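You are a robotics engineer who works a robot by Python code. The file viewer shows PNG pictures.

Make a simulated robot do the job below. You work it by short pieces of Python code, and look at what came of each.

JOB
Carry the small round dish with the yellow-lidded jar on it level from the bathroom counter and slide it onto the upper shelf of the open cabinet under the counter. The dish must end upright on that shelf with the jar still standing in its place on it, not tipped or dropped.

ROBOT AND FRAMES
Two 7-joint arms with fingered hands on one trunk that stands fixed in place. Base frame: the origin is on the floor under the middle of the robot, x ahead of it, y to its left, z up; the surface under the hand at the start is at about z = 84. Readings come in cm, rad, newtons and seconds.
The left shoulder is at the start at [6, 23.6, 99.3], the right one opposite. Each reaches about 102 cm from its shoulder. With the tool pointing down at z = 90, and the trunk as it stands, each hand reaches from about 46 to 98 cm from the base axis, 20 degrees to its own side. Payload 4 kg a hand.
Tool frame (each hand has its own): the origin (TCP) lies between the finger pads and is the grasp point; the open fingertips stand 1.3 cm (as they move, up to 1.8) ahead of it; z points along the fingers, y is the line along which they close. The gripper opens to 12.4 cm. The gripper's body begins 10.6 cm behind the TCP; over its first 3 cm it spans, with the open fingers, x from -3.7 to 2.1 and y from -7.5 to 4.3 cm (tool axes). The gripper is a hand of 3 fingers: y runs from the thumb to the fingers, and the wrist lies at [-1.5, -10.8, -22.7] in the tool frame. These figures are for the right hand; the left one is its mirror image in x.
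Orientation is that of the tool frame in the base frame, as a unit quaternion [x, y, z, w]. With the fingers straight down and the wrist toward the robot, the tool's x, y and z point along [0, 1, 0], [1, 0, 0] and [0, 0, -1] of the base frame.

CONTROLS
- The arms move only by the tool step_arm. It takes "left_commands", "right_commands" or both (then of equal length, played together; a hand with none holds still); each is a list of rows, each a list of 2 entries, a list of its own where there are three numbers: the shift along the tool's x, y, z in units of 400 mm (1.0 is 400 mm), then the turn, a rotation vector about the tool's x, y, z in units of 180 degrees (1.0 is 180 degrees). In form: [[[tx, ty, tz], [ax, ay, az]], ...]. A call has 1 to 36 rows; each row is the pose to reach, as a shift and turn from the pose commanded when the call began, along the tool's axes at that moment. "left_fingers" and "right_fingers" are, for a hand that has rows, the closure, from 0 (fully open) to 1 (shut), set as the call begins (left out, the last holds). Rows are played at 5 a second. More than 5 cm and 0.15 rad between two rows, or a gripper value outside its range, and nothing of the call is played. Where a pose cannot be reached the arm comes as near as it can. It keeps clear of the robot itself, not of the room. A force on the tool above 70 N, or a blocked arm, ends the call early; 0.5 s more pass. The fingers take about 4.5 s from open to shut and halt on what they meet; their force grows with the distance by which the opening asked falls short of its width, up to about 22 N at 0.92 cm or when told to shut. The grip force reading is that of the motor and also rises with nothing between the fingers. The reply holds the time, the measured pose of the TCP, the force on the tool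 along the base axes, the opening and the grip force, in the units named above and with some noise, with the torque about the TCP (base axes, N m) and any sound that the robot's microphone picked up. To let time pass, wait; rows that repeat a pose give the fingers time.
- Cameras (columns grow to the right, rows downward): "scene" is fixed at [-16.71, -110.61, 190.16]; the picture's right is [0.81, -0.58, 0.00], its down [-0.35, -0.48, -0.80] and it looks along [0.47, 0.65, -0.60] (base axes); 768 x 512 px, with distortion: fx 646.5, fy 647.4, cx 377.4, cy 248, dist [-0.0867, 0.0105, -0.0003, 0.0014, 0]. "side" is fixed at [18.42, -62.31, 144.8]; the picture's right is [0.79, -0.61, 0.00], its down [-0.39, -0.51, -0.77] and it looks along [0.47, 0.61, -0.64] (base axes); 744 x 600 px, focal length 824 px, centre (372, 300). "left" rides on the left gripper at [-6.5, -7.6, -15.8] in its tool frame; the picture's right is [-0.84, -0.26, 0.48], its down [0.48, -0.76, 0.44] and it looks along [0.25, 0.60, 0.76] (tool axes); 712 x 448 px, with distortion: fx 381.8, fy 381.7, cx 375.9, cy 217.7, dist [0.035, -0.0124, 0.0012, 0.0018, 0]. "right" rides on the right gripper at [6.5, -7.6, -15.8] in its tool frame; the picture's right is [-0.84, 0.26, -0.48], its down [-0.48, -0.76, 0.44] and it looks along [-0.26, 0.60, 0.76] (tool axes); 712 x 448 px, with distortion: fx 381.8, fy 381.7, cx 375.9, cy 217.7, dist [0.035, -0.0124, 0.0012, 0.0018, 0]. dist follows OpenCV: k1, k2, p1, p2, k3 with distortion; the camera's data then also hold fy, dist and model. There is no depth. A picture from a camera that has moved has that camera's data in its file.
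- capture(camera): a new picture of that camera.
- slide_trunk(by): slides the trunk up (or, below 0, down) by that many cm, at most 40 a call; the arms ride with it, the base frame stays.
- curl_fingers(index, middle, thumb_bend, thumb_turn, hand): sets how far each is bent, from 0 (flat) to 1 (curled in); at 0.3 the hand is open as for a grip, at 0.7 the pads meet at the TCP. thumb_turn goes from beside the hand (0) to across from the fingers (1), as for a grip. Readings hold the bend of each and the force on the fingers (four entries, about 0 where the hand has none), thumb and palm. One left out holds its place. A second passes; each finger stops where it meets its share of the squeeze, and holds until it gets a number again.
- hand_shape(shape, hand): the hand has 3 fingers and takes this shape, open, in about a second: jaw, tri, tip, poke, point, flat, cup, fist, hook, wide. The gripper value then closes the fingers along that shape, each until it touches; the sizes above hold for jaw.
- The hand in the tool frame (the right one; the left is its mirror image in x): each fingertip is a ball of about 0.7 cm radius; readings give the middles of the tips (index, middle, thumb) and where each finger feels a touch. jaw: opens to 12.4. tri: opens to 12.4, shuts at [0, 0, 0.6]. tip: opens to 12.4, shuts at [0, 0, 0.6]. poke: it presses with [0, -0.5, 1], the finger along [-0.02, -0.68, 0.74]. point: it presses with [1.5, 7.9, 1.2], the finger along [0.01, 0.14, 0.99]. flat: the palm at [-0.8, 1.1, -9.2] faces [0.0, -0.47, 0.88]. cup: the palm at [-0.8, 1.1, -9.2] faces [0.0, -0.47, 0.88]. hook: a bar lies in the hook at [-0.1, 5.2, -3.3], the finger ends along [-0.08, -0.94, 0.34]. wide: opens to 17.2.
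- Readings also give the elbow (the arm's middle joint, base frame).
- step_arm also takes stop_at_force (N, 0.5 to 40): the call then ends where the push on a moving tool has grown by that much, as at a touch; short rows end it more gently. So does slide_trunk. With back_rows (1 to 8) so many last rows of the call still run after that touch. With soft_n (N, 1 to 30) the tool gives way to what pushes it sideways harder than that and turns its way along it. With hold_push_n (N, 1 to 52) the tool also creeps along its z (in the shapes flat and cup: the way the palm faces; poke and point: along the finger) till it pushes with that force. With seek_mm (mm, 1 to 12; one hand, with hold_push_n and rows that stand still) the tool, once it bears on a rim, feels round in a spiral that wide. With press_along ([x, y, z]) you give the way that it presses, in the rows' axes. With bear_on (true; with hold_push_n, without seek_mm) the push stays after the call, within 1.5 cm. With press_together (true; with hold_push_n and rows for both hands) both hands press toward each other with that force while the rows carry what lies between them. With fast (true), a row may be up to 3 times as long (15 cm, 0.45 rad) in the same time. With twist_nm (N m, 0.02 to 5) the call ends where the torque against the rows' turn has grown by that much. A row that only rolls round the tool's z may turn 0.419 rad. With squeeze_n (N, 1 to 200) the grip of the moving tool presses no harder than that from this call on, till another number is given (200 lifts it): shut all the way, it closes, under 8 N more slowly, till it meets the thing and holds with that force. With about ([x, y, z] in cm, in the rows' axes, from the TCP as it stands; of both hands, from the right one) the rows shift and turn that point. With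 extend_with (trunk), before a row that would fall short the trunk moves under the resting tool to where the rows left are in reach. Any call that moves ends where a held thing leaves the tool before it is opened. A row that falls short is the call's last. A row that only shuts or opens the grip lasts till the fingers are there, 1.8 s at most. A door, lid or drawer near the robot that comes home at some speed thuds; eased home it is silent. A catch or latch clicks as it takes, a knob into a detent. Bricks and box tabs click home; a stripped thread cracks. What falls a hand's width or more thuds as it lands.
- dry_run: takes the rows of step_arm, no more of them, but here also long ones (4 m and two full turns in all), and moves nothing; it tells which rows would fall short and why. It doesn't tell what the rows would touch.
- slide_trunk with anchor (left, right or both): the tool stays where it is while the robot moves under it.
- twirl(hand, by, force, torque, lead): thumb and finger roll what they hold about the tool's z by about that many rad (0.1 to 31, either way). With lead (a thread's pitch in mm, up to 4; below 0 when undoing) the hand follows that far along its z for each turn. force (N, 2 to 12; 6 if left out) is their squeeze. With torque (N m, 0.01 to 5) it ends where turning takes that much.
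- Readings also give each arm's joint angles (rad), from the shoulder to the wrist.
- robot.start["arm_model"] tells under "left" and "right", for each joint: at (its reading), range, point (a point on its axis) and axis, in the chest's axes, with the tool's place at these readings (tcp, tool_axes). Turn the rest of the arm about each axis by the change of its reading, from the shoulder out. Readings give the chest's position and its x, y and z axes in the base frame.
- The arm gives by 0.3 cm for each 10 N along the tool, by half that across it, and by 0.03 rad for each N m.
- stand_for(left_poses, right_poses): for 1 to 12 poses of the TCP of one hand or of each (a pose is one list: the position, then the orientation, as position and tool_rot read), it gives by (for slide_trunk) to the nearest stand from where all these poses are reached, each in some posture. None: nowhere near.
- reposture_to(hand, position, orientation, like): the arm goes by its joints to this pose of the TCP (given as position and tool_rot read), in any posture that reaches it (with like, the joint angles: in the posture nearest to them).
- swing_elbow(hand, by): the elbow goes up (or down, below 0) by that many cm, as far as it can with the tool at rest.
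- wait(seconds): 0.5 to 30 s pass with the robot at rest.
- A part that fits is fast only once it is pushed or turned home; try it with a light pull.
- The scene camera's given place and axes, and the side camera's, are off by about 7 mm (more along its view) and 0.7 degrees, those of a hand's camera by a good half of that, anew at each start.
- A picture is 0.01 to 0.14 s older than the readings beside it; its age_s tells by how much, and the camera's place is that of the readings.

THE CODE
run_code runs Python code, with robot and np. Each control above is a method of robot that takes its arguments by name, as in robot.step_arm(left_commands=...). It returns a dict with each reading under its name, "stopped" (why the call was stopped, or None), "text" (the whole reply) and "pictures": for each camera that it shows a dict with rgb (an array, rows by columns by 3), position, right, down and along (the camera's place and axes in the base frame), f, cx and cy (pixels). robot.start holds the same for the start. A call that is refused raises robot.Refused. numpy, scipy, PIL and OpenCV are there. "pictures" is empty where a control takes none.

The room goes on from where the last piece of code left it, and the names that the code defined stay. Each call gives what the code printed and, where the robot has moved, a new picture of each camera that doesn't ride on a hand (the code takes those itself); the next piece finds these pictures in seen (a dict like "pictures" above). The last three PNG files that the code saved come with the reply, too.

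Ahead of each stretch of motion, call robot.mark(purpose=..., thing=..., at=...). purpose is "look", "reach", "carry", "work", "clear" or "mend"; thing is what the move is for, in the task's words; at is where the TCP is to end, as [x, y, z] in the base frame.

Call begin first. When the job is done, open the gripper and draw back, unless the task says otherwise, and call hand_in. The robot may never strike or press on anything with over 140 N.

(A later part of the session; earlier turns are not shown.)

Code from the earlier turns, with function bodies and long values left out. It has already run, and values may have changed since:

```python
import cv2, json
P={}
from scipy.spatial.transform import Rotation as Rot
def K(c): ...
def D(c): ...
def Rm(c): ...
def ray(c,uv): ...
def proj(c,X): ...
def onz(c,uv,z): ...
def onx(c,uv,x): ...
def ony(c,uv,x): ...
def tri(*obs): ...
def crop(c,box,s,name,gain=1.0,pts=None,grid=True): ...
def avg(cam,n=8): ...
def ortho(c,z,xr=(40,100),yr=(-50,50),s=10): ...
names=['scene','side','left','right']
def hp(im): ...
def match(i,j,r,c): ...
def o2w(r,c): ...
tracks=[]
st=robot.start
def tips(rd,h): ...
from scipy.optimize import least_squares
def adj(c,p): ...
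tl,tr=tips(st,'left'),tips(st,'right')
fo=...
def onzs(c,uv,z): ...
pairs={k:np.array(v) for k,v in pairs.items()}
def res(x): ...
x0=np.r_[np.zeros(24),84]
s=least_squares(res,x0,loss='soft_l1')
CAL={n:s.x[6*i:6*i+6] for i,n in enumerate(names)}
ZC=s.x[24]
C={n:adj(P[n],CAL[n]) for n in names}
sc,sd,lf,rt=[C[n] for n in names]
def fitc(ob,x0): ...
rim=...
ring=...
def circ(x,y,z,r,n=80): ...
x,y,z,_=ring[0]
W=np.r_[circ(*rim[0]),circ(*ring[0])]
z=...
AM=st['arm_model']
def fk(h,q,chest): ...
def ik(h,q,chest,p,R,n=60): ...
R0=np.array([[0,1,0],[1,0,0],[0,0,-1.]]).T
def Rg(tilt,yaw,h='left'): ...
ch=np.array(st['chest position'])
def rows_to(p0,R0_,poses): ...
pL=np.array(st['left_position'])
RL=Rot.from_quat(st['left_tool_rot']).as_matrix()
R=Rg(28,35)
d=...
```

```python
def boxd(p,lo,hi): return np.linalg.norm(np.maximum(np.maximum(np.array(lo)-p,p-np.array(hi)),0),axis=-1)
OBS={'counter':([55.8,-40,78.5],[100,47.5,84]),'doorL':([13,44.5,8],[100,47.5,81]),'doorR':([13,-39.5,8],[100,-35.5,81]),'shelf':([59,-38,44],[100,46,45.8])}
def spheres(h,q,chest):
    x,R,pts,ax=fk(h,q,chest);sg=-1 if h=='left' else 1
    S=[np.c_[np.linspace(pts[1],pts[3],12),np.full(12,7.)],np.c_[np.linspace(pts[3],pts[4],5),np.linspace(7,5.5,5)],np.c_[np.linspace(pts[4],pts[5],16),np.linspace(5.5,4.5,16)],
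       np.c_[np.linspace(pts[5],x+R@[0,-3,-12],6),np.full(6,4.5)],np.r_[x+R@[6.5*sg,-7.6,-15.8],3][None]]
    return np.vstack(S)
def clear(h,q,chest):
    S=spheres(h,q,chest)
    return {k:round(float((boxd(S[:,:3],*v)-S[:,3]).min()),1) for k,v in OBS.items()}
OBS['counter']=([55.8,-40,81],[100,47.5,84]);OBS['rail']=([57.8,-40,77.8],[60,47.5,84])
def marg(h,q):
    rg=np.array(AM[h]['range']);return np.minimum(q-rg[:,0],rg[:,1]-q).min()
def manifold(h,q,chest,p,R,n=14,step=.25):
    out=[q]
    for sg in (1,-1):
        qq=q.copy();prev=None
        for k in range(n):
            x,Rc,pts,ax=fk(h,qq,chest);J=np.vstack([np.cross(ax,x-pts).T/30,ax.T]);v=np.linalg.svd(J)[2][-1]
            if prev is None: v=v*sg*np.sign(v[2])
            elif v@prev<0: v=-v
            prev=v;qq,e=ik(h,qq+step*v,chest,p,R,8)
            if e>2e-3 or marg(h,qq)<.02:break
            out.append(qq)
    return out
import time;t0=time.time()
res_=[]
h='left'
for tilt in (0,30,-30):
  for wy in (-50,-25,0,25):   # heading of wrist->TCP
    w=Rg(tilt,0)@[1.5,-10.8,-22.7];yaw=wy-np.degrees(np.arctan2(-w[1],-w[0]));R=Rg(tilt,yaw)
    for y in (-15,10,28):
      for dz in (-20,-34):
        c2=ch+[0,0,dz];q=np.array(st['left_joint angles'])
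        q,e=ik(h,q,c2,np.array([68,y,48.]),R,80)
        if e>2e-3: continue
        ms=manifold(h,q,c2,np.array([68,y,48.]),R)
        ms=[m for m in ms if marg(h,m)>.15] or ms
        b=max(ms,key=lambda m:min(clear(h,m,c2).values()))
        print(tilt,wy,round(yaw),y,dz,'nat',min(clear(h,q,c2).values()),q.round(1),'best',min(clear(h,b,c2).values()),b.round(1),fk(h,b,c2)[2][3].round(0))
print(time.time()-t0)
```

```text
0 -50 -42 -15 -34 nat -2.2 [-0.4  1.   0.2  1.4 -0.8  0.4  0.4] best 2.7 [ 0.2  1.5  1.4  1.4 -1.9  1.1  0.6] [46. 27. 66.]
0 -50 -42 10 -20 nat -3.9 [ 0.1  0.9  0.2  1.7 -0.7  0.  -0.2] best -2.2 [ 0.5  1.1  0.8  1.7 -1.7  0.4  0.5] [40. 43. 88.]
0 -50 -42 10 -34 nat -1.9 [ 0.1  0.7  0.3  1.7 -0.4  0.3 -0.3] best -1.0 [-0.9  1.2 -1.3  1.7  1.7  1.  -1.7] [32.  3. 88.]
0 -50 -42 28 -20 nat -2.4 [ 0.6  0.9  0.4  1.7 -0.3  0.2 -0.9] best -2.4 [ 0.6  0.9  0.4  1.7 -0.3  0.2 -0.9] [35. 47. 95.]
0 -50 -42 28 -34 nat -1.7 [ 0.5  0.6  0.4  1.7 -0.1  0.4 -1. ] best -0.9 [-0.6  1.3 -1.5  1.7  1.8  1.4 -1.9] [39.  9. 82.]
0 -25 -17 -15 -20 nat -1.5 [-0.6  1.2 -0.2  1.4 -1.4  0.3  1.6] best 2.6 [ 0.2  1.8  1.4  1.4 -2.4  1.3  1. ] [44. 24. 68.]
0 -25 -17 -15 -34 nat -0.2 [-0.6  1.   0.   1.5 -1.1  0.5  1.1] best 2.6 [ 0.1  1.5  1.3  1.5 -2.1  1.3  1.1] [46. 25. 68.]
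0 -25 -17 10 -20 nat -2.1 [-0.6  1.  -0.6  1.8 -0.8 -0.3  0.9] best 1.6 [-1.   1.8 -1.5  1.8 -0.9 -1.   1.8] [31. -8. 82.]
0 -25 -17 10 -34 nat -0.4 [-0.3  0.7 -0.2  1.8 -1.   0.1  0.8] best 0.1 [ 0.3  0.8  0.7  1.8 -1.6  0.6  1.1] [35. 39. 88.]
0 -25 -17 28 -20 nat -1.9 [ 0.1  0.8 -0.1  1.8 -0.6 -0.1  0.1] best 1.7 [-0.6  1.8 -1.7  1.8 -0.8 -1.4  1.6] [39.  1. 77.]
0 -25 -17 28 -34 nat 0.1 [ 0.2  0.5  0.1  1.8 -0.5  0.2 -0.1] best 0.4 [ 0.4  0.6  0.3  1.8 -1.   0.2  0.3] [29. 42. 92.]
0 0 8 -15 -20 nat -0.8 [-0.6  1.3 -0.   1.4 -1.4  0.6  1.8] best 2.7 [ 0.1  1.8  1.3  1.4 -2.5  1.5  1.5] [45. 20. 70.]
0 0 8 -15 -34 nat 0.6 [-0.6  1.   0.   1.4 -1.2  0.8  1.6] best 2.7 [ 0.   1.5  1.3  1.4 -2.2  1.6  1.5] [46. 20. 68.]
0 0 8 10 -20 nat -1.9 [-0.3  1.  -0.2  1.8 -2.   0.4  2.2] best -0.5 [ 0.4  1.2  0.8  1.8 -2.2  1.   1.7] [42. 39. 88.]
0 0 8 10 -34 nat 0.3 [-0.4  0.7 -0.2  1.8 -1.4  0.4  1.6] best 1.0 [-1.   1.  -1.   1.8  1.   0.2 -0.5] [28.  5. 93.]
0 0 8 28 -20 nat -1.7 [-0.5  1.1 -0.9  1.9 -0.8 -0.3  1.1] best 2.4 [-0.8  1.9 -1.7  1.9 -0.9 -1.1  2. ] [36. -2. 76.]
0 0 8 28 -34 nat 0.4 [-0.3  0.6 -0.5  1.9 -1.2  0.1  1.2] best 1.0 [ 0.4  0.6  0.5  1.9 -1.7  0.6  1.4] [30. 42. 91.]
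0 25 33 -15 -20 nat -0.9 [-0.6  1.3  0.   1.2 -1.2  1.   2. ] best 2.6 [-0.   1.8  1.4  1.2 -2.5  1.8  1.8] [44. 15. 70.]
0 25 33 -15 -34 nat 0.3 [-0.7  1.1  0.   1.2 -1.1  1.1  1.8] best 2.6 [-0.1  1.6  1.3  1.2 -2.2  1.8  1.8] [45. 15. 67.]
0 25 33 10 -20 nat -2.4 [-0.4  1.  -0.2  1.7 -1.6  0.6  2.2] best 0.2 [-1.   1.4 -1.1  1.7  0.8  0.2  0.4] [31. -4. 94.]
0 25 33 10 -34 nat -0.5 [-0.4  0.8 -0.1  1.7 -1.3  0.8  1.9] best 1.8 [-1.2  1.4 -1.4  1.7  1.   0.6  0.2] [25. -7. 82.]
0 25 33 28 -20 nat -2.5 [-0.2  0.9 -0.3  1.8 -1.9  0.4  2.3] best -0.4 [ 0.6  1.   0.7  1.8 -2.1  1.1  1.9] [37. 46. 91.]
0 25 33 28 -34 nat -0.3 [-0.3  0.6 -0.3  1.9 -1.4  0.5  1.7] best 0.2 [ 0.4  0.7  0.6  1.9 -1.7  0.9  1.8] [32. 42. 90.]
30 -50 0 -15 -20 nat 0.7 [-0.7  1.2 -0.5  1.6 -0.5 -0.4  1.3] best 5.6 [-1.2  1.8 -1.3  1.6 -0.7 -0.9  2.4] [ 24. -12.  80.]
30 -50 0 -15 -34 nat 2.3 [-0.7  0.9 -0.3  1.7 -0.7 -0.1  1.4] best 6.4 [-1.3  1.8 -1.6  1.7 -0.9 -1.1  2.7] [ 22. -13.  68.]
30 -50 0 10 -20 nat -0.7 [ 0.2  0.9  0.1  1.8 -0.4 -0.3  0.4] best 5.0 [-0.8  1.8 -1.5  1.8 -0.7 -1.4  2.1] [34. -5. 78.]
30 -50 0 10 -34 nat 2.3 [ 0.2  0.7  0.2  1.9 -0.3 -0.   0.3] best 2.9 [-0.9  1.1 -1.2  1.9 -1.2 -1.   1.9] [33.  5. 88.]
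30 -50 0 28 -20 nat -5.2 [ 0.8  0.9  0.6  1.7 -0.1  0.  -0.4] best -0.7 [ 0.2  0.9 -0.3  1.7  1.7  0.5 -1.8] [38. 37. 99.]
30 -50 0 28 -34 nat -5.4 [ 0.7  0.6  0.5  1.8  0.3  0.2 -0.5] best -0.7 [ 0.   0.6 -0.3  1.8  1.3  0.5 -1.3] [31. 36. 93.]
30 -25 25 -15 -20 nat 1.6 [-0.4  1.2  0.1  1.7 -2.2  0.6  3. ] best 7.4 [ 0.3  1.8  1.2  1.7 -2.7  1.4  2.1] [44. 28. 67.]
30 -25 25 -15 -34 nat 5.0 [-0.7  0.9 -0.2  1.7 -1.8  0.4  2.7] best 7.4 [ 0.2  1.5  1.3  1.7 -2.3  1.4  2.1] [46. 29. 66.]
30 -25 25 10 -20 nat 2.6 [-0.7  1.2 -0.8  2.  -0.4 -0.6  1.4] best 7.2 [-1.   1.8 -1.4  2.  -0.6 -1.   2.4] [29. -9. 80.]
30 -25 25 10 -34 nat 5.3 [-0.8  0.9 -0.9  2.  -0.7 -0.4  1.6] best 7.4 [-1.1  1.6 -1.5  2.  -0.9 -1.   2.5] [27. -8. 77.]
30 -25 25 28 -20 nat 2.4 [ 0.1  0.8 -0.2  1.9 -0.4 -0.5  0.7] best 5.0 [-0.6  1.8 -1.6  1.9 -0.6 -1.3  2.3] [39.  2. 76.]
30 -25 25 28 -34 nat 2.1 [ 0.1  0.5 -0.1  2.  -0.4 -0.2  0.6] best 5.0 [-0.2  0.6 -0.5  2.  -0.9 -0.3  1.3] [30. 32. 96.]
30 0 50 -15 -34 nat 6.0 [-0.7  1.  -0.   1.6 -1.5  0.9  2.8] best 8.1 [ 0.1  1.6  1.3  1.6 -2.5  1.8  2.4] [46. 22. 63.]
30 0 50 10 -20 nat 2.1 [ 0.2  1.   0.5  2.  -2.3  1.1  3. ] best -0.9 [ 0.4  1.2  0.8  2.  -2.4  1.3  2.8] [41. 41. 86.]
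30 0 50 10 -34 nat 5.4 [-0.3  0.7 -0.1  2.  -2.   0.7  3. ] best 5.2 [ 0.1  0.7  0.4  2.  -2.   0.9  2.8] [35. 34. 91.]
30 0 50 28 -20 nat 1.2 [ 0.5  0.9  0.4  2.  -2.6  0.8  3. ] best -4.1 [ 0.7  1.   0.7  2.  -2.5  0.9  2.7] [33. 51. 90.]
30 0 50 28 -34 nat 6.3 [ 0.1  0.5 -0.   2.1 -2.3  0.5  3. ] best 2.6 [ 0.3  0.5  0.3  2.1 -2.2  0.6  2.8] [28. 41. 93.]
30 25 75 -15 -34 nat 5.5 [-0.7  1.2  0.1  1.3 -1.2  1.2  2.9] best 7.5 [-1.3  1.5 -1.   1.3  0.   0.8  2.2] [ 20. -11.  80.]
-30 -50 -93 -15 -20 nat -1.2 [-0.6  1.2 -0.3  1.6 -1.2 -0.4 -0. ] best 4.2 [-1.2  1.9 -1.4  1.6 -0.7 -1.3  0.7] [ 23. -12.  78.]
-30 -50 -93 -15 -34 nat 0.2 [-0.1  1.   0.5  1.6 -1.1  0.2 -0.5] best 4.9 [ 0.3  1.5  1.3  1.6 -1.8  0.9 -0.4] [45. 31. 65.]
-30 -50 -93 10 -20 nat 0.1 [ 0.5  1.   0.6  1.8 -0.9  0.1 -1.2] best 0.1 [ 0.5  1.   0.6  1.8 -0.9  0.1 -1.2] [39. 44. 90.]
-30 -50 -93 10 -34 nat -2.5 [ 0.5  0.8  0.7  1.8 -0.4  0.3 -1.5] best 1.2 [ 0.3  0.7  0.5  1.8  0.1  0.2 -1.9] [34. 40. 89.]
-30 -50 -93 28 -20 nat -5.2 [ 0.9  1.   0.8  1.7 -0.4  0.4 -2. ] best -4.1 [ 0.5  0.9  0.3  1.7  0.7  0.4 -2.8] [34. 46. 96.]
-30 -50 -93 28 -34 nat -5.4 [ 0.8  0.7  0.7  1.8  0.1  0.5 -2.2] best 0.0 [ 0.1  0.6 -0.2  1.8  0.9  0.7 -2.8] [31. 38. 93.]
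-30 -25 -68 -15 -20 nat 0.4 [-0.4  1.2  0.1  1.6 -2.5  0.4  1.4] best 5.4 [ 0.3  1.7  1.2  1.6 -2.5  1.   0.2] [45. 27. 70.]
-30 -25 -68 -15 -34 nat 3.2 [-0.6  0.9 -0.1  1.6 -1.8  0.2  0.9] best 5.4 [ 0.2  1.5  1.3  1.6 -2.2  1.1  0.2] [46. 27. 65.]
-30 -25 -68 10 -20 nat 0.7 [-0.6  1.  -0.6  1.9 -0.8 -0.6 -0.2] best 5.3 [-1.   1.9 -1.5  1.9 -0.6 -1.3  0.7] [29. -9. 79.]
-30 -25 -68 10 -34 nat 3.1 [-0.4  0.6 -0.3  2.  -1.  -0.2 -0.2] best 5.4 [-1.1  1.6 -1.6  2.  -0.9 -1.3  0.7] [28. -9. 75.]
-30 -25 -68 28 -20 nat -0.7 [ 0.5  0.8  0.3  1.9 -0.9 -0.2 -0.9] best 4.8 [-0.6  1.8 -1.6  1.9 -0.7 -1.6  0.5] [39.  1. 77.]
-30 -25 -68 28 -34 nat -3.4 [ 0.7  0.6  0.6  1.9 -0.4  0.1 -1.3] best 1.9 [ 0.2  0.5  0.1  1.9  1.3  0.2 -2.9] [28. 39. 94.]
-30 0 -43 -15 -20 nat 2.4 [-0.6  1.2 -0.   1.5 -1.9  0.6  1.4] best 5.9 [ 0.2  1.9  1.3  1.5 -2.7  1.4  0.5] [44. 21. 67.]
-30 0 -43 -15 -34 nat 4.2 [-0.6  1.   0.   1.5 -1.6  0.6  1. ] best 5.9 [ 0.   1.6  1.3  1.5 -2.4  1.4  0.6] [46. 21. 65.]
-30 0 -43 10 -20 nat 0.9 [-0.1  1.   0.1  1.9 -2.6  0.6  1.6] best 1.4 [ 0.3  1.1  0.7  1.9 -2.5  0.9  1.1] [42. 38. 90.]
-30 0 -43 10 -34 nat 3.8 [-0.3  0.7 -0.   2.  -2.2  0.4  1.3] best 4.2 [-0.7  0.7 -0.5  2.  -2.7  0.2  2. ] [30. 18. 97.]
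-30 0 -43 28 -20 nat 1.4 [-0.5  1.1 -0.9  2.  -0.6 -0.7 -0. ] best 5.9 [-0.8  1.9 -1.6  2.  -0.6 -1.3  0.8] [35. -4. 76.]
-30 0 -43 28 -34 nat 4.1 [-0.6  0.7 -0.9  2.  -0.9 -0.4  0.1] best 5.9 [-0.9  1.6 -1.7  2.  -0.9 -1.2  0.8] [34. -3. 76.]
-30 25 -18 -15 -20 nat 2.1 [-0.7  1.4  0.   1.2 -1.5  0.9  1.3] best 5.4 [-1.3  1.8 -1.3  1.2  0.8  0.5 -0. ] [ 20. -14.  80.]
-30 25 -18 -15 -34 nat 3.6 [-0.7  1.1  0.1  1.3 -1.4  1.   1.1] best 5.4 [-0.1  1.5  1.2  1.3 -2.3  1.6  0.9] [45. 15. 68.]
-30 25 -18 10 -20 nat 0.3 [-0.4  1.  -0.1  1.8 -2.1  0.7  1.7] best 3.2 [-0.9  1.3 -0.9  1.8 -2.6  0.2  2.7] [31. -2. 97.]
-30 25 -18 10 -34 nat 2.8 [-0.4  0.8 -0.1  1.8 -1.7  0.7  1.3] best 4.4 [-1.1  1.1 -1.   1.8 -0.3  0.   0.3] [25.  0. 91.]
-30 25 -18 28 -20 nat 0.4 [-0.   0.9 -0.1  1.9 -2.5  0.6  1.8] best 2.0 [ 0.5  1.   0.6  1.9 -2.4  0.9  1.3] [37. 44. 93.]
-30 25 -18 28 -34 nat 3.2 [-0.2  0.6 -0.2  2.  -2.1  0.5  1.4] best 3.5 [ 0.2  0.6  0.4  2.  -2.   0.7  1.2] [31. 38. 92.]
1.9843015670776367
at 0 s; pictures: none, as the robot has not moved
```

```python
print('door top corners',[onz(sc,uv,81).round(1) for uv in [(281,457.5),(284,462),(448,370),(453,373)]], 'side',[onz(sd,uv,81).round(1) for uv in [(533,541),(545,549),(445,599),(475,599)]])
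print('bottle',tri((sc,(487,262)),(sd,(584,275)),(rt,(287,269))),tri((sd,(568,100)),(rt,(321,128))))
print('chest',[onz(sc,uv,76).round(1) for uv in [(150,490),(255,432)]])
def sim(h,q,ways,chest0):
    # ways: (p,R,dz)
    out=[];p0,R0_,_,_=fk(h,q,chest0);d0=0
    for p,R,dz in ways:
        rv=Rot.from_matrix(R@R0_.T).as_rotvec();worst=99;mg=9;m6=9
        for s in np.linspace(0,1,13)[1:]:
            c=chest0+[0,0,d0+(dz-d0)*s]
            q,e=ik(h,q,c,p0+(np.array(p)-p0)*s,Rot.from_rotvec(rv*s).as_matrix()@R0_)
            worst=min(worst,min(clear(h,q,c).values()));mg=min(mg,marg(h,q));m6=min(m6,abs(q[5]))
        print('  ',np.round(p,1),dz,q.round(2),'e',round(e,3),'clr',worst,'marg',round(mg,2),'q6',round(m6,2),'elbow',fk(h,q,c)[2][3].round(0))
        p0,R0_,d0=np.array(p,float),R,dz
    return q
for tilt,yaw,yo in [(-28,-42,0),(-28,-30,0),(-28,-30,5),(28,25,0)]:
    R=Rg(tilt,yaw);print(tilt,yaw,(R@[1.5,-10.8,-22.7]).round(1))
    sim('left',np.array(st['left_joint angles']),[([65,9,95],R,0),([66,9.55,86],R,0),([46,yo,90],R,0),([46,yo,57],R,-33),([52,yo,50],R,-33),([68,yo,48],R,-33)],ch)
RR=Rot.from_quat(st['right_tool_rot']).as_matrix();pR=np.array(st['right_position'])
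q=sim('right',np.array(st['right_joint angles']),[(pR,RR,-17),(pR-[0,0,16],RR,-33)],ch);print(clear('right',q,ch+[0,0,-33]))
R=Rg(-28,-35)
d=robot.dry_run(left_commands=rows_to(pL,RL,[([65,9,95],R),([66,9.55,86],R),([66,9.55,90],R),([46,2,90],R),([52,2,83],R),([68,2,81],R)]))
print(d['text'],d.keys())
```

```text
door top corners [array([ 13. , -36.3,  81. ]), array([ 12.9, -37.6,  81. ]), array([ 55. , -37.8,  81. ]), array([ 55.3, -39.1,  81. ])] side [array([ 55.8, -37.8,  81. ]), array([ 56., -39.,  81.]), array([ 45.8, -37.1,  81. ]), array([ 47.8, -38.7,  81. ])]
bottle (array([ 83.6 , -17.98,  85.51]), [1.19, 0.48, 1.62]) (array([ 83.31, -12.45, 105.49]), [0.03, 0.03])
chest [array([-11.1, -24.7,  76. ]), array([ 12.9, -24. ,  76. ])]
-28 -42 [-14.3   0.3  20.7]
   [65  9 95] 0 [-0.37  0.43  0.04  1.95 -1.43  0.42  0.62] e 0.0 clr 17.1 marg 0.61 q6 0.42 elbow [ 25.  28. 134.]
   [66.   9.6 86. ] 0 [-0.32  0.57  0.01  1.99 -1.96  0.38  1.13] e 0.0 clr 8.1 marg 0.57 q6 0.36 elbow [ 30.  27. 131.]
   [46  0 90] 0 [-0.6   0.39  0.2   2.36 -1.75  0.7   1.33] e 0.0 clr 8.4 marg 0.2 q6 0.41 elbow [ 21.  25. 136.]
   [46  0 57] -33 [-0.6   0.39  0.2   2.36 -1.75  0.7   1.33] e 0.0 clr 11.3 marg 0.2 q6 0.7 elbow [ 21.  25. 103.]
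   [52  0 50] -33 [-0.51  0.6   0.14  2.27 -2.05  0.69  1.52] e 0.0 clr 13.6 marg 0.21 q6 0.69 elbow [ 28.  22. 100.]
   [68  0 48] -33 [-0.42  0.8   0.03  1.83 -1.94  0.47  1.21] e 0.0 clr 3.0 marg 0.33 q6 0.47 elbow [35. 20. 94.]
-28 -30 [-14.   -2.7  20.7]
   [65  9 95] 0 [-0.4   0.47  0.06  1.91 -1.46  0.6   0.82] e 0.0 clr 17.1 marg 0.63 q6 0.56 elbow [ 26.  27. 134.]
   [66.   9.6 86. ] 0 [-0.38  0.61 -0.    1.96 -1.8   0.54  1.18] e 0.0 clr 8.1 marg 0.61 q6 0.54 elbow [ 30.  25. 131.]
   [46  0 90] 0 [-0.67  0.44  0.17  2.3  -1.6   0.85  1.4 ] e 0.0 clr 8.4 marg 0.27 q6 0.57 elbow [ 22.  23. 136.]
   [46  0 57] -33 [-0.67  0.44  0.17  2.3  -1.6   0.85  1.4 ] e 0.0 clr 10.7 marg 0.27 q6 0.85 elbow [ 22.  23. 103.]
   [52  0 50] -33 [-0.59  0.64  0.1   2.21 -1.85  0.79  1.55] e 0.0 clr 14.5 marg 0.27 q6 0.79 elbow [28. 19. 99.]
   [68  0 48] -33 [-0.47  0.85  0.03  1.77 -1.77  0.63  1.23] e 0.0 clr 2.9 marg 0.39 q6 0.63 elbow [35. 18. 93.]
-28 -30 [-14.   -2.7  20.7]
   [65  9 95] 0 [-0.4   0.47  0.06  1.91 -1.46  0.6   0.82] e 0.0 clr 17.1 marg 0.63 q6 0.56 elbow [ 26.  27. 134.]
   [66.   9.6 86. ] 0 [-0.38  0.61 -0.    1.96 -1.8   0.54  1.18] e 0.0 clr 8.1 marg 0.61 q6 0.54 elbow [ 30.  25. 131.]
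   [46  5 90] 0 [-0.61  0.35  0.14  2.39 -1.67  0.79  1.4 ] e 0.0 clr 8.4 marg 0.17 q6 0.56 elbow [ 20.  26. 137.]
   [46  5 57] -33 [-0.61  0.35  0.14  2.39 -1.67  0.79  1.4 ] e 0.0 clr 10.7 marg 0.17 q6 0.79 elbow [ 20.  26. 104.]
   [52  5 50] -33 [-0.52  0.57  0.08  2.3  -1.95  0.76  1.58] e 0.0 clr 13.1 marg 0.18 q6 0.76 elbow [ 27.  23. 100.]
   [68  5 48] -33 [-0.41  0.78 -0.01  1.85 -1.86  0.57  1.28] e 0.0 clr 2.9 marg 0.3 q6 0.57 elbow [34. 21. 95.]
28 25 [-14.9   6.3  19.3]
   [65  9 95] 0 [-0.51  0.38 -0.27  2.03 -1.48  0.27  2.12] e 0.0 clr 17.1 marg 0.54 q6 0.27 elbow [ 22.  28. 135.]
   [66.   9.6 86. ] 0 [-0.3   0.53 -0.12  2.06 -2.2   0.32  2.81] e 0.0 clr 8.1 marg 0.2 q6 0.24 elbow [ 28.  29. 132.]
   [46  0 90] 0 [-0.62  0.3   0.05  2.49 -1.89  0.64  2.89] e 0.0 clr 8.4 marg 0.07 q6 0.35 elbow [ 18.  28. 137.]
   [46  0 57] -33 [-0.62  0.3   0.05  2.49 -1.89  0.64  2.89] e 0.0 clr 10.4 marg 0.07 q6 0.64 elbow [ 18.  28. 104.]
   [52  0 50] -33 [-0.24  0.55  0.29  2.39 -2.18  0.77  3.  ] e 0.0 clr 11.8 marg 0.0 q6 0.64 elbow [29. 28. 99.]
   [68  0 48] -33 [-0.2   0.76  0.17  1.93 -2.1   0.55  2.72] e 0.0 clr 3.6 marg 0.02 q6 0.55 elbow [35. 26. 93.]
   [ 71.6 -19.1 109.3] -17 [-0.37  0.53 -0.04  0.78 -0.47  1.3   0.22] e 0.0 clr 6.3 marg 0.71 q6 0.84 elbow [ 28. -27. 116.]
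   [ 71.6 -19.1  93.3] -33 [-0.37  0.53 -0.04  0.78 -0.47  1.3   0.22] e 0.0 clr 3.4 marg 0.71 q6 1.3 elbow [ 28. -27. 100.]
{'counter': 16.8, 'doorL': 60.7, 'doorR': 3.4, 'shelf': 48.6, 'rail': 18.5}
every row is in reach
left fingertips at the last pose, as now bent (base frame): [[73.3, -2.4, 80.3], [74.2, -1.1, 81.1], [62.3, 6.0, 80.9]] dict_keys(['stopped', 'text', 'every row is in reach', 'left fingertips at the last pose, as now bent (base frame)', 'pictures'])
at 0 s; pictures: scene, side
```

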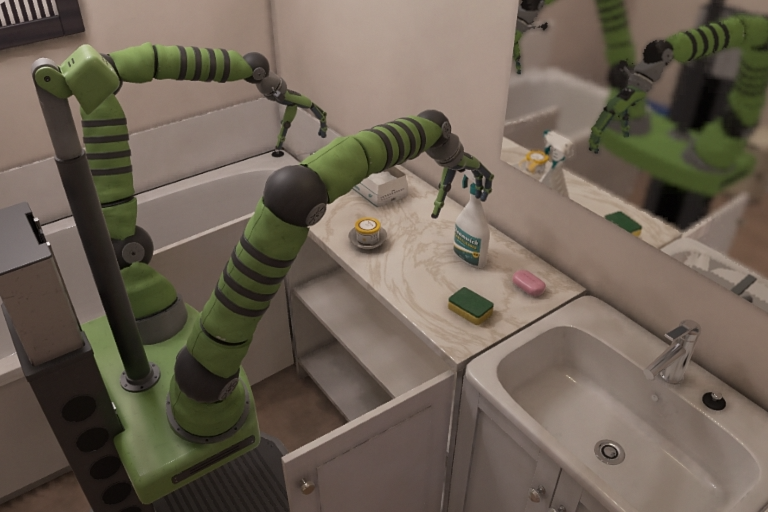

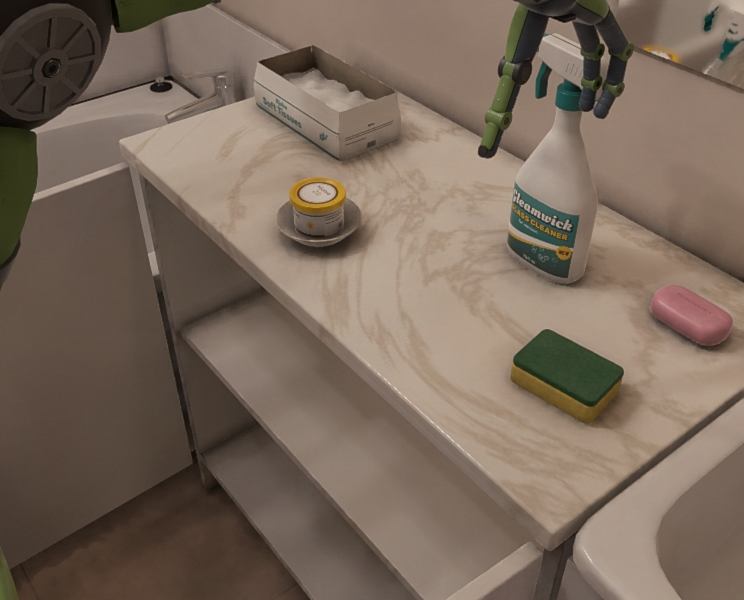

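```python
from scipy.interpolate import BSpline
CMD={'p':pL.copy(),'R':RL.copy()}
def curve(ctrl,n,ease='cos'):
    ctrl=np.array(ctrl,float);k=min(3,len(ctrl)-1)
    t=np.r_[np.zeros(k),np.linspace(0,1,len(ctrl)-k+1),np.ones(k)]
    pts=BSpline(t,ctrl,k)(np.linspace(0,1,600));L=np.r_[0,np.cumsum(np.linalg.norm(np.diff(pts,axis=0),axis=1))]
    u=np.arange(1,n+1)/n;s=(1-np.cos(np.pi*u))/2 if ease=='cos' else u**3*(10-15*u+6*u*u)
    return np.c_[[np.interp(s*L[-1],L,pts[:,i]) for i in range(3)]].T,s
def plan(ctrl,R1,n,ease='cos'):
    ps,s=curve([CMD['p']]+list(ctrl),n,ease);rv=Rot.from_matrix(R1@CMD['R'].T).as_rotvec()
    return [(p,Rot.from_rotvec(rv*x).as_matrix()@CMD['R']) for p,x in zip(ps,s)]
def show(r):
    print('stopped',r['stopped'])
    for k in r:
        if k not in('text','pictures','stopped') and (not k.startswith('right_') or k in('right_position','right_ft_force','right_elbow')): print(' ',k,r[k])
    print('  cmd',CMD['p'].round(2),'rot err deg',np.degrees((Rot.from_quat(r['left_tool_rot'])*Rot.from_matrix(CMD['R']).inv()).as_rotvec()).round(2))
    print('  tips',tips(r,'left').round(2).tolist())
    print('  clear',clear('left',np.array(r['left_joint angles']),np.array(r['chest position'])))
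def go(poses,**kw):
    r=robot.step_arm(left_commands=rows_to(CMD['p'],CMD['R'],poses),**kw)
    if r['stopped'] is None: CMD['p'],CMD['R']=np.array(poses[-1][0],float),poses[-1][1]
    else: CMD['p'],CMD['R']=np.array(r['left_position']),Rot.from_quat(r['left_tool_rot']).as_matrix()
    show(r);return r
RG=Rg(-28,-32)
G=np.array([66,9.55,86.05]);pre=G+[-0.8,-1.3,8]
robot.mark(purpose='reach',thing='small round dish with the jar',at=G.tolist())
r=go(plan([pre+[-1.5,1,8],pre],RG,13),left_fingers=0)
r1=r
L1=adj(avg('left'),CAL['left']);S1=adj(avg('side'),CAL['side'])
crop(L1,(0,0,712,448),2,'a.png',1.2,proj(L1,np.r_[W,tips(r,'left')]))
crop(S1,(160,0,420,280),4,'b.png',1.2,proj(S1,np.r_[W,tips(r,'left')]))
```

```text
stopped None
  clock 3.8
  left_position [65.12, 8.14, 94.09]
  left_tool_rot [0.848, 0.471, 0.213, -0.118]
  left_ft_force [0.6, -0.1, -0.8]
  left_ft_torque [0.05, -0.01, -0.01]
  left_opening 12.35
  left_gripper_force 0.0
  left_shape jaw
  left_bend [0.3, 0.3, 0.3, 0.98]
  left_finger forces [0.0, 0.0, 0.0, 0.0, 0.1, 0.1]
  left_fingertips [[-0.85, 6.89, 0.51], [0.87, 6.87, 0.5], [0.05, -6.89, 0.22]]
  left_joint angles [-0.414, 0.482, 0.051, 1.918, -1.485, 0.581, 0.836]
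  left_elbow [25.7, 26.77, 133.83]
  right_position [71.61, -19.13, 109.28]
  right_ft_force [-0.1, 0.2, -0.6]
  right_elbow [24.61, -30.09, 134.39]
  left joints allow a turn about the tool's z of [3.316, -3.665]
  trunk travel left (down, up) [-35.6, 23.4]
  chest position [0.18, 0.04, 99.17]
  chest axes [[1.0, 0.0, -0.0021], [0.0, 1.0, 0.0003], [0.0021, -0.0003, 1.0]]
  cmd [65.2   8.25 94.05] rot err deg [ 0.14 -0.12  0.09]
  tips [[70.7, 4.07, 93.24], [71.48, 5.36, 94.06], [59.35, 11.91, 93.92]]
  clear {'counter': 16.4, 'doorL': 21.6, 'doorR': 40.8, 'shelf': 54.6, 'rail': 16.4}
at 4 s; pictures: scene, side, a.png, b.png
```

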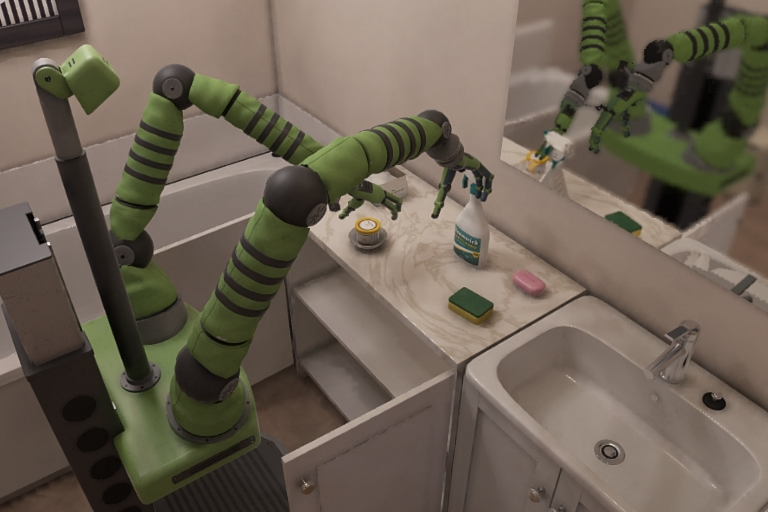

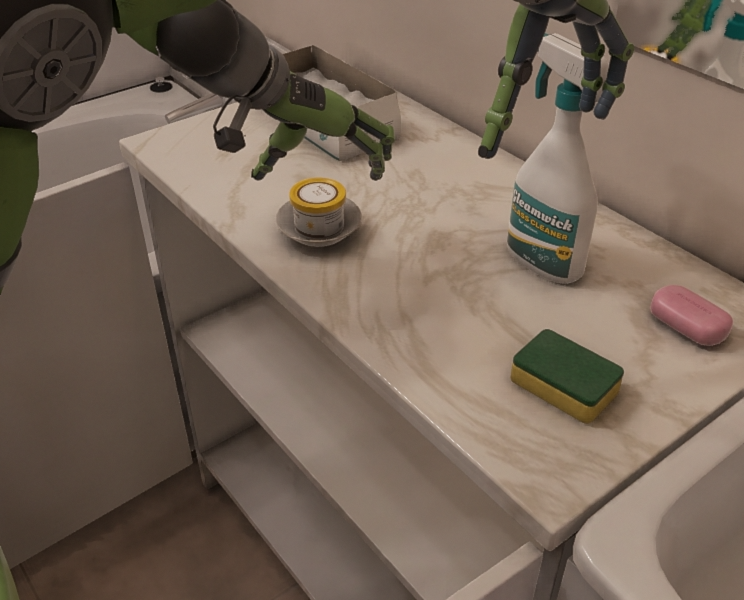

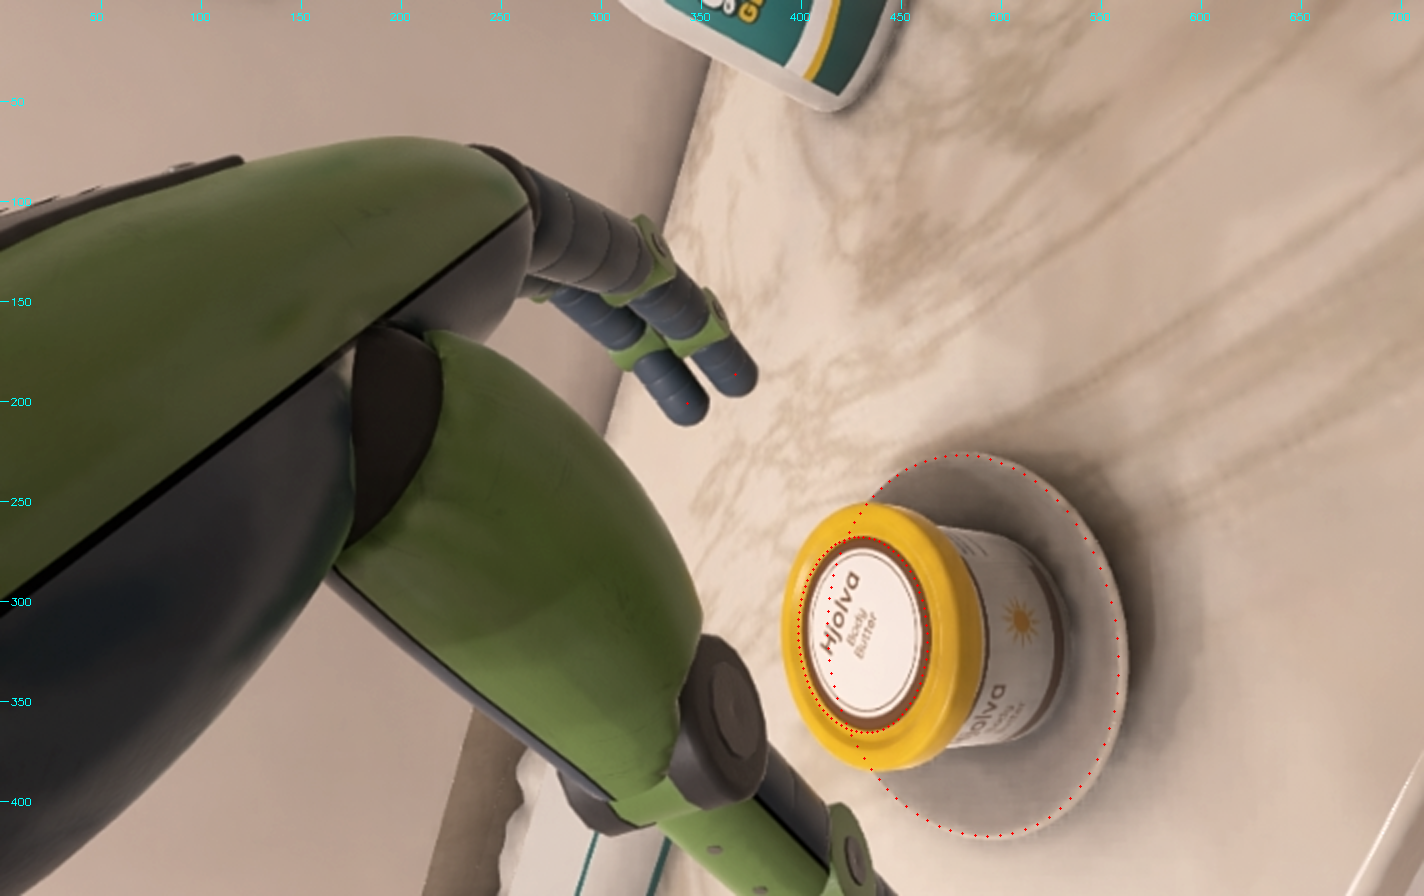

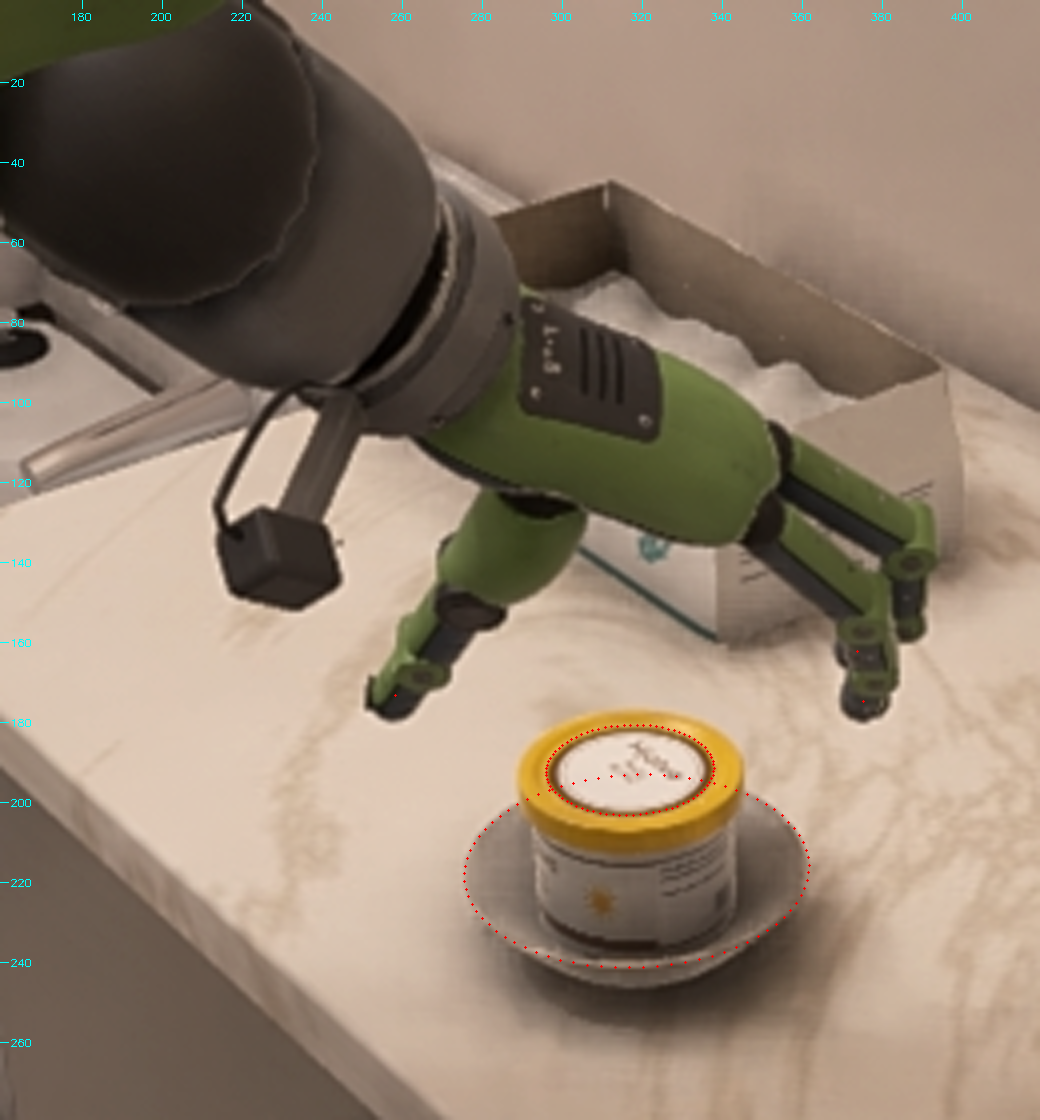

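```python
rimL=np.array([(863,501),(910,463),(965,450),(1020,466),(1070,511),(1110,583),(1129,660),(1118,740),(1075,810),(1000,840),(940,830),(890,797),(868,770)])/2-.25
obsr=[(sd,[(276.2,218),(279,209),(287,201.3),(348,198.3),(357,206),(361.2,216),(358,227),(345,236),(318,241.8),(295,238.5),(280,229.5)]),
 (lf,[(647.3,183),(650,168),(660,153.5),(675,142),(650.5,199),(660,212),(680,227.3),(700,236),(711,239.5)]),(L1,rimL)]
print(fitc(obsr,[66,9,86,5.3]));print(fitc(obsr[1:],[66,9,86,5.3]))
ringL=np.array([(862,536),(801,630),(868,732),(929,640)])/2-.25
print(fitc([(sd,[(296.6,193),(337.8,192),(317,181.2),(317,203.7)]),(lf,[(696.8,158),(700,147.5),(711,137.5),(700,169),(711,178.5)]),(L1,ringL)],[66,9,90,2.5]))
# counter height check between the two left views
for z in [83.6,83.8,84,84.2,84.4]:
    a=hp(ortho(L1,z));b=hp(ortho(sd,z));c=hp(ortho(lf,z));d=hp(ortho(rt,z))
    f=lambda a,b,s:np.round(cv2.phaseCorrelate(a[s].copy(),b[s].copy(),cv2.createHanningWindow(a[s].shape[::-1],cv2.CV_32F))[0],1)
    def g(a,b,r0,r1_,c0,c1):
        m=cv2.matchTemplate(b[r0-12:r1_+12,c0-12:c1+12],a[r0:r1_,c0:c1],cv2.TM_CCOEFF_NORMED);_,v,_,l=cv2.minMaxLoc(m);return round(v,2),l[0]-12,l[1]-12
    print(z,g(a,b,250,400,500,620),g(a,d,190,300,520,620),g(a,c,110,220,340,420))
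crop(L1,(380,210,590,430),5,'a.png',1.3)
```

```text
(array([65.93,  9.51, 86.4 ,  5.48]), array([-0.19, -0.12, -0.03,  0.03, -0.14, -0.12,  0.03, -0.01, -0.  ,
       -0.02, -0.06,  0.03,  0.06,  0.02, -0.03,  0.05, -0.01, -0.05,
       -0.06, -0.03,  0.1 ,  0.02,  0.03,  0.  , -0.06, -0.03,  0.13,
        0.15,  0.14,  0.02,  0.02,  0.07,  0.07]))
(array([65.89,  9.5 , 86.47,  5.51]), array([ 0.04,  0.06,  0.02, -0.05,  0.05, -0.01, -0.05, -0.07, -0.05,
        0.05, -0.02,  0.  , -0.02, -0.09, -0.05,  0.1 ,  0.11,  0.09,
       -0.04, -0.05,  0.  , -0.  ]))
(array([65.93,  9.54, 89.92,  2.56]), array([-0.03, -0.03,  0.04, -0.01,  0.01,  0.02, -0.  ,  0.01, -0.03,
        0.03, -0.06,  0.02,  0.02]))
83.6 (0.1, -6, 0) (0.2, -12, -8) (0.27, 4, 3)
83.8 (0.1, -3, 0) (0.24, -12, -7) (0.23, 2, 2)
84 (0.1, 0, 1) (0.26, -12, -6) (0.21, 0, 0)
84.2 (0.1, 3, 1) (0.26, -12, -6) (0.21, -2, -1)
84.4 (0.11, 6, 1) (0.25, -11, -5) (0.21, -4, -3)
at 4 s; pictures: a.png
```

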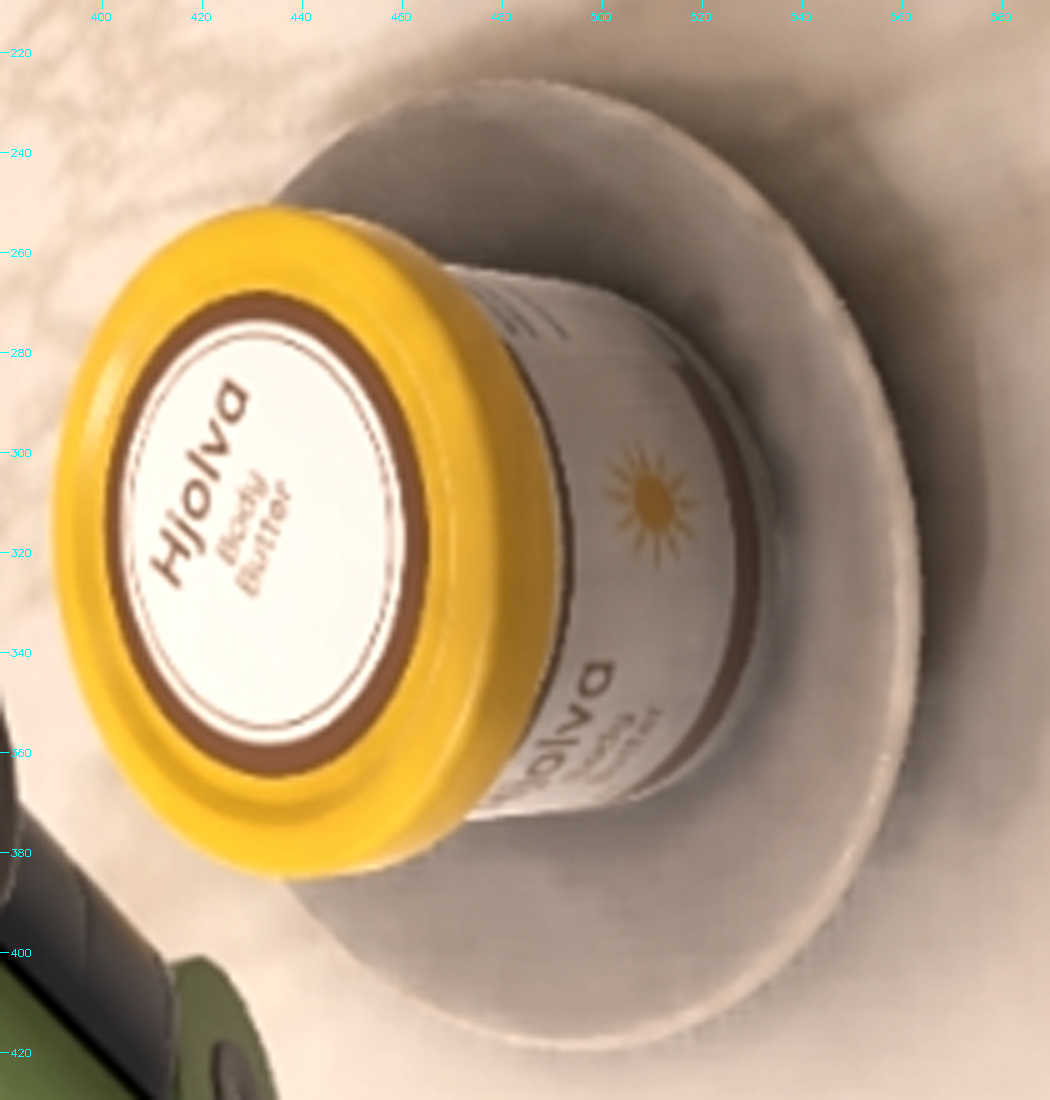

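```python
def meas(n=8):
    rs=[robot.capture(camera='left') for i in range(n)]
    return rs
rs=meas();print(rs[0].keys())
if 'left_position' in rs[0]:
    pm=np.mean([x['left_position'] for x in rs],0);print(pm,np.std([x['left_position'] for x in rs],0))
G=np.array([65.9,9.76,86.0])
robot.mark(purpose='reach',thing='small round dish with the jar',at=G.tolist())
r=go(plan([G+[0,0,4],G],RG,9))
L2=adj(avg('left'),CAL['left']);S2=adj(avg('side'),CAL['side'])
W=np.r_[circ(65.92,9.52,86.4,5.48),circ(65.93,9.54,89.92,2.56)]
crop(L2,(0,0,712,448),2,'a.png',1.2,proj(L2,np.r_[W,tips(r,'left')]))
crop(S2,(220,110,420,280),5,'b.png',1.3,proj(S2,np.r_[tips(r,'left')]))
```

```text
dict_keys(['stopped', 'text', 'taken', 'pictures'])
stopped None
  clock 6.0
  left_position [65.76, 9.84, 86.04]
  left_tool_rot [0.849, 0.471, 0.21, -0.119]
  left_ft_force [0.2, -1.0, 0.6]
  left_ft_torque [0.02, 0.03, 0.0]
  left_opening 12.35
  left_gripper_force 0.0
  left_shape jaw
  left_bend [0.3, 0.3, 0.3, 0.98]
  left_finger forces [0.0, 0.1, 0.0, 0.0, 0.0, 0.0]
  left_fingertips [[-0.85, 6.89, 0.51], [0.87, 6.87, 0.5], [0.05, -6.89, 0.22]]
  left_joint angles [-0.374, 0.592, -0.003, 1.981, -1.827, 0.522, 1.175]
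  left_elbow [29.62, 25.46, 131.2]
  right_position [71.62, -19.14, 109.28]
  right_ft_force [0.4, 0.1, 0.0]
  right_elbow [24.61, -30.09, 134.39]
  left joints allow a turn about the tool's z of [0.175, -3.665]
  trunk travel left (down, up) [-35.6, 23.4]
  chest position [0.2, 0.04, 99.17]
  chest axes [[1.0, 0.0, -0.0023], [0.0, 1.0, 0.0003], [0.0023, -0.0003, 1.0]]
  cmd [65.9   9.76 86.  ] rot err deg [0.06 0.25 0.1 ]
  tips [[71.34, 5.77, 85.16], [72.12, 7.06, 85.98], [59.99, 13.61, 85.9]]
  clear {'counter': 8.3, 'doorL': 21.6, 'doorR': 38.3, 'shelf': 46.5, 'rail': 8.3}
at 6 s; pictures: scene, side, a.png, b.png
```

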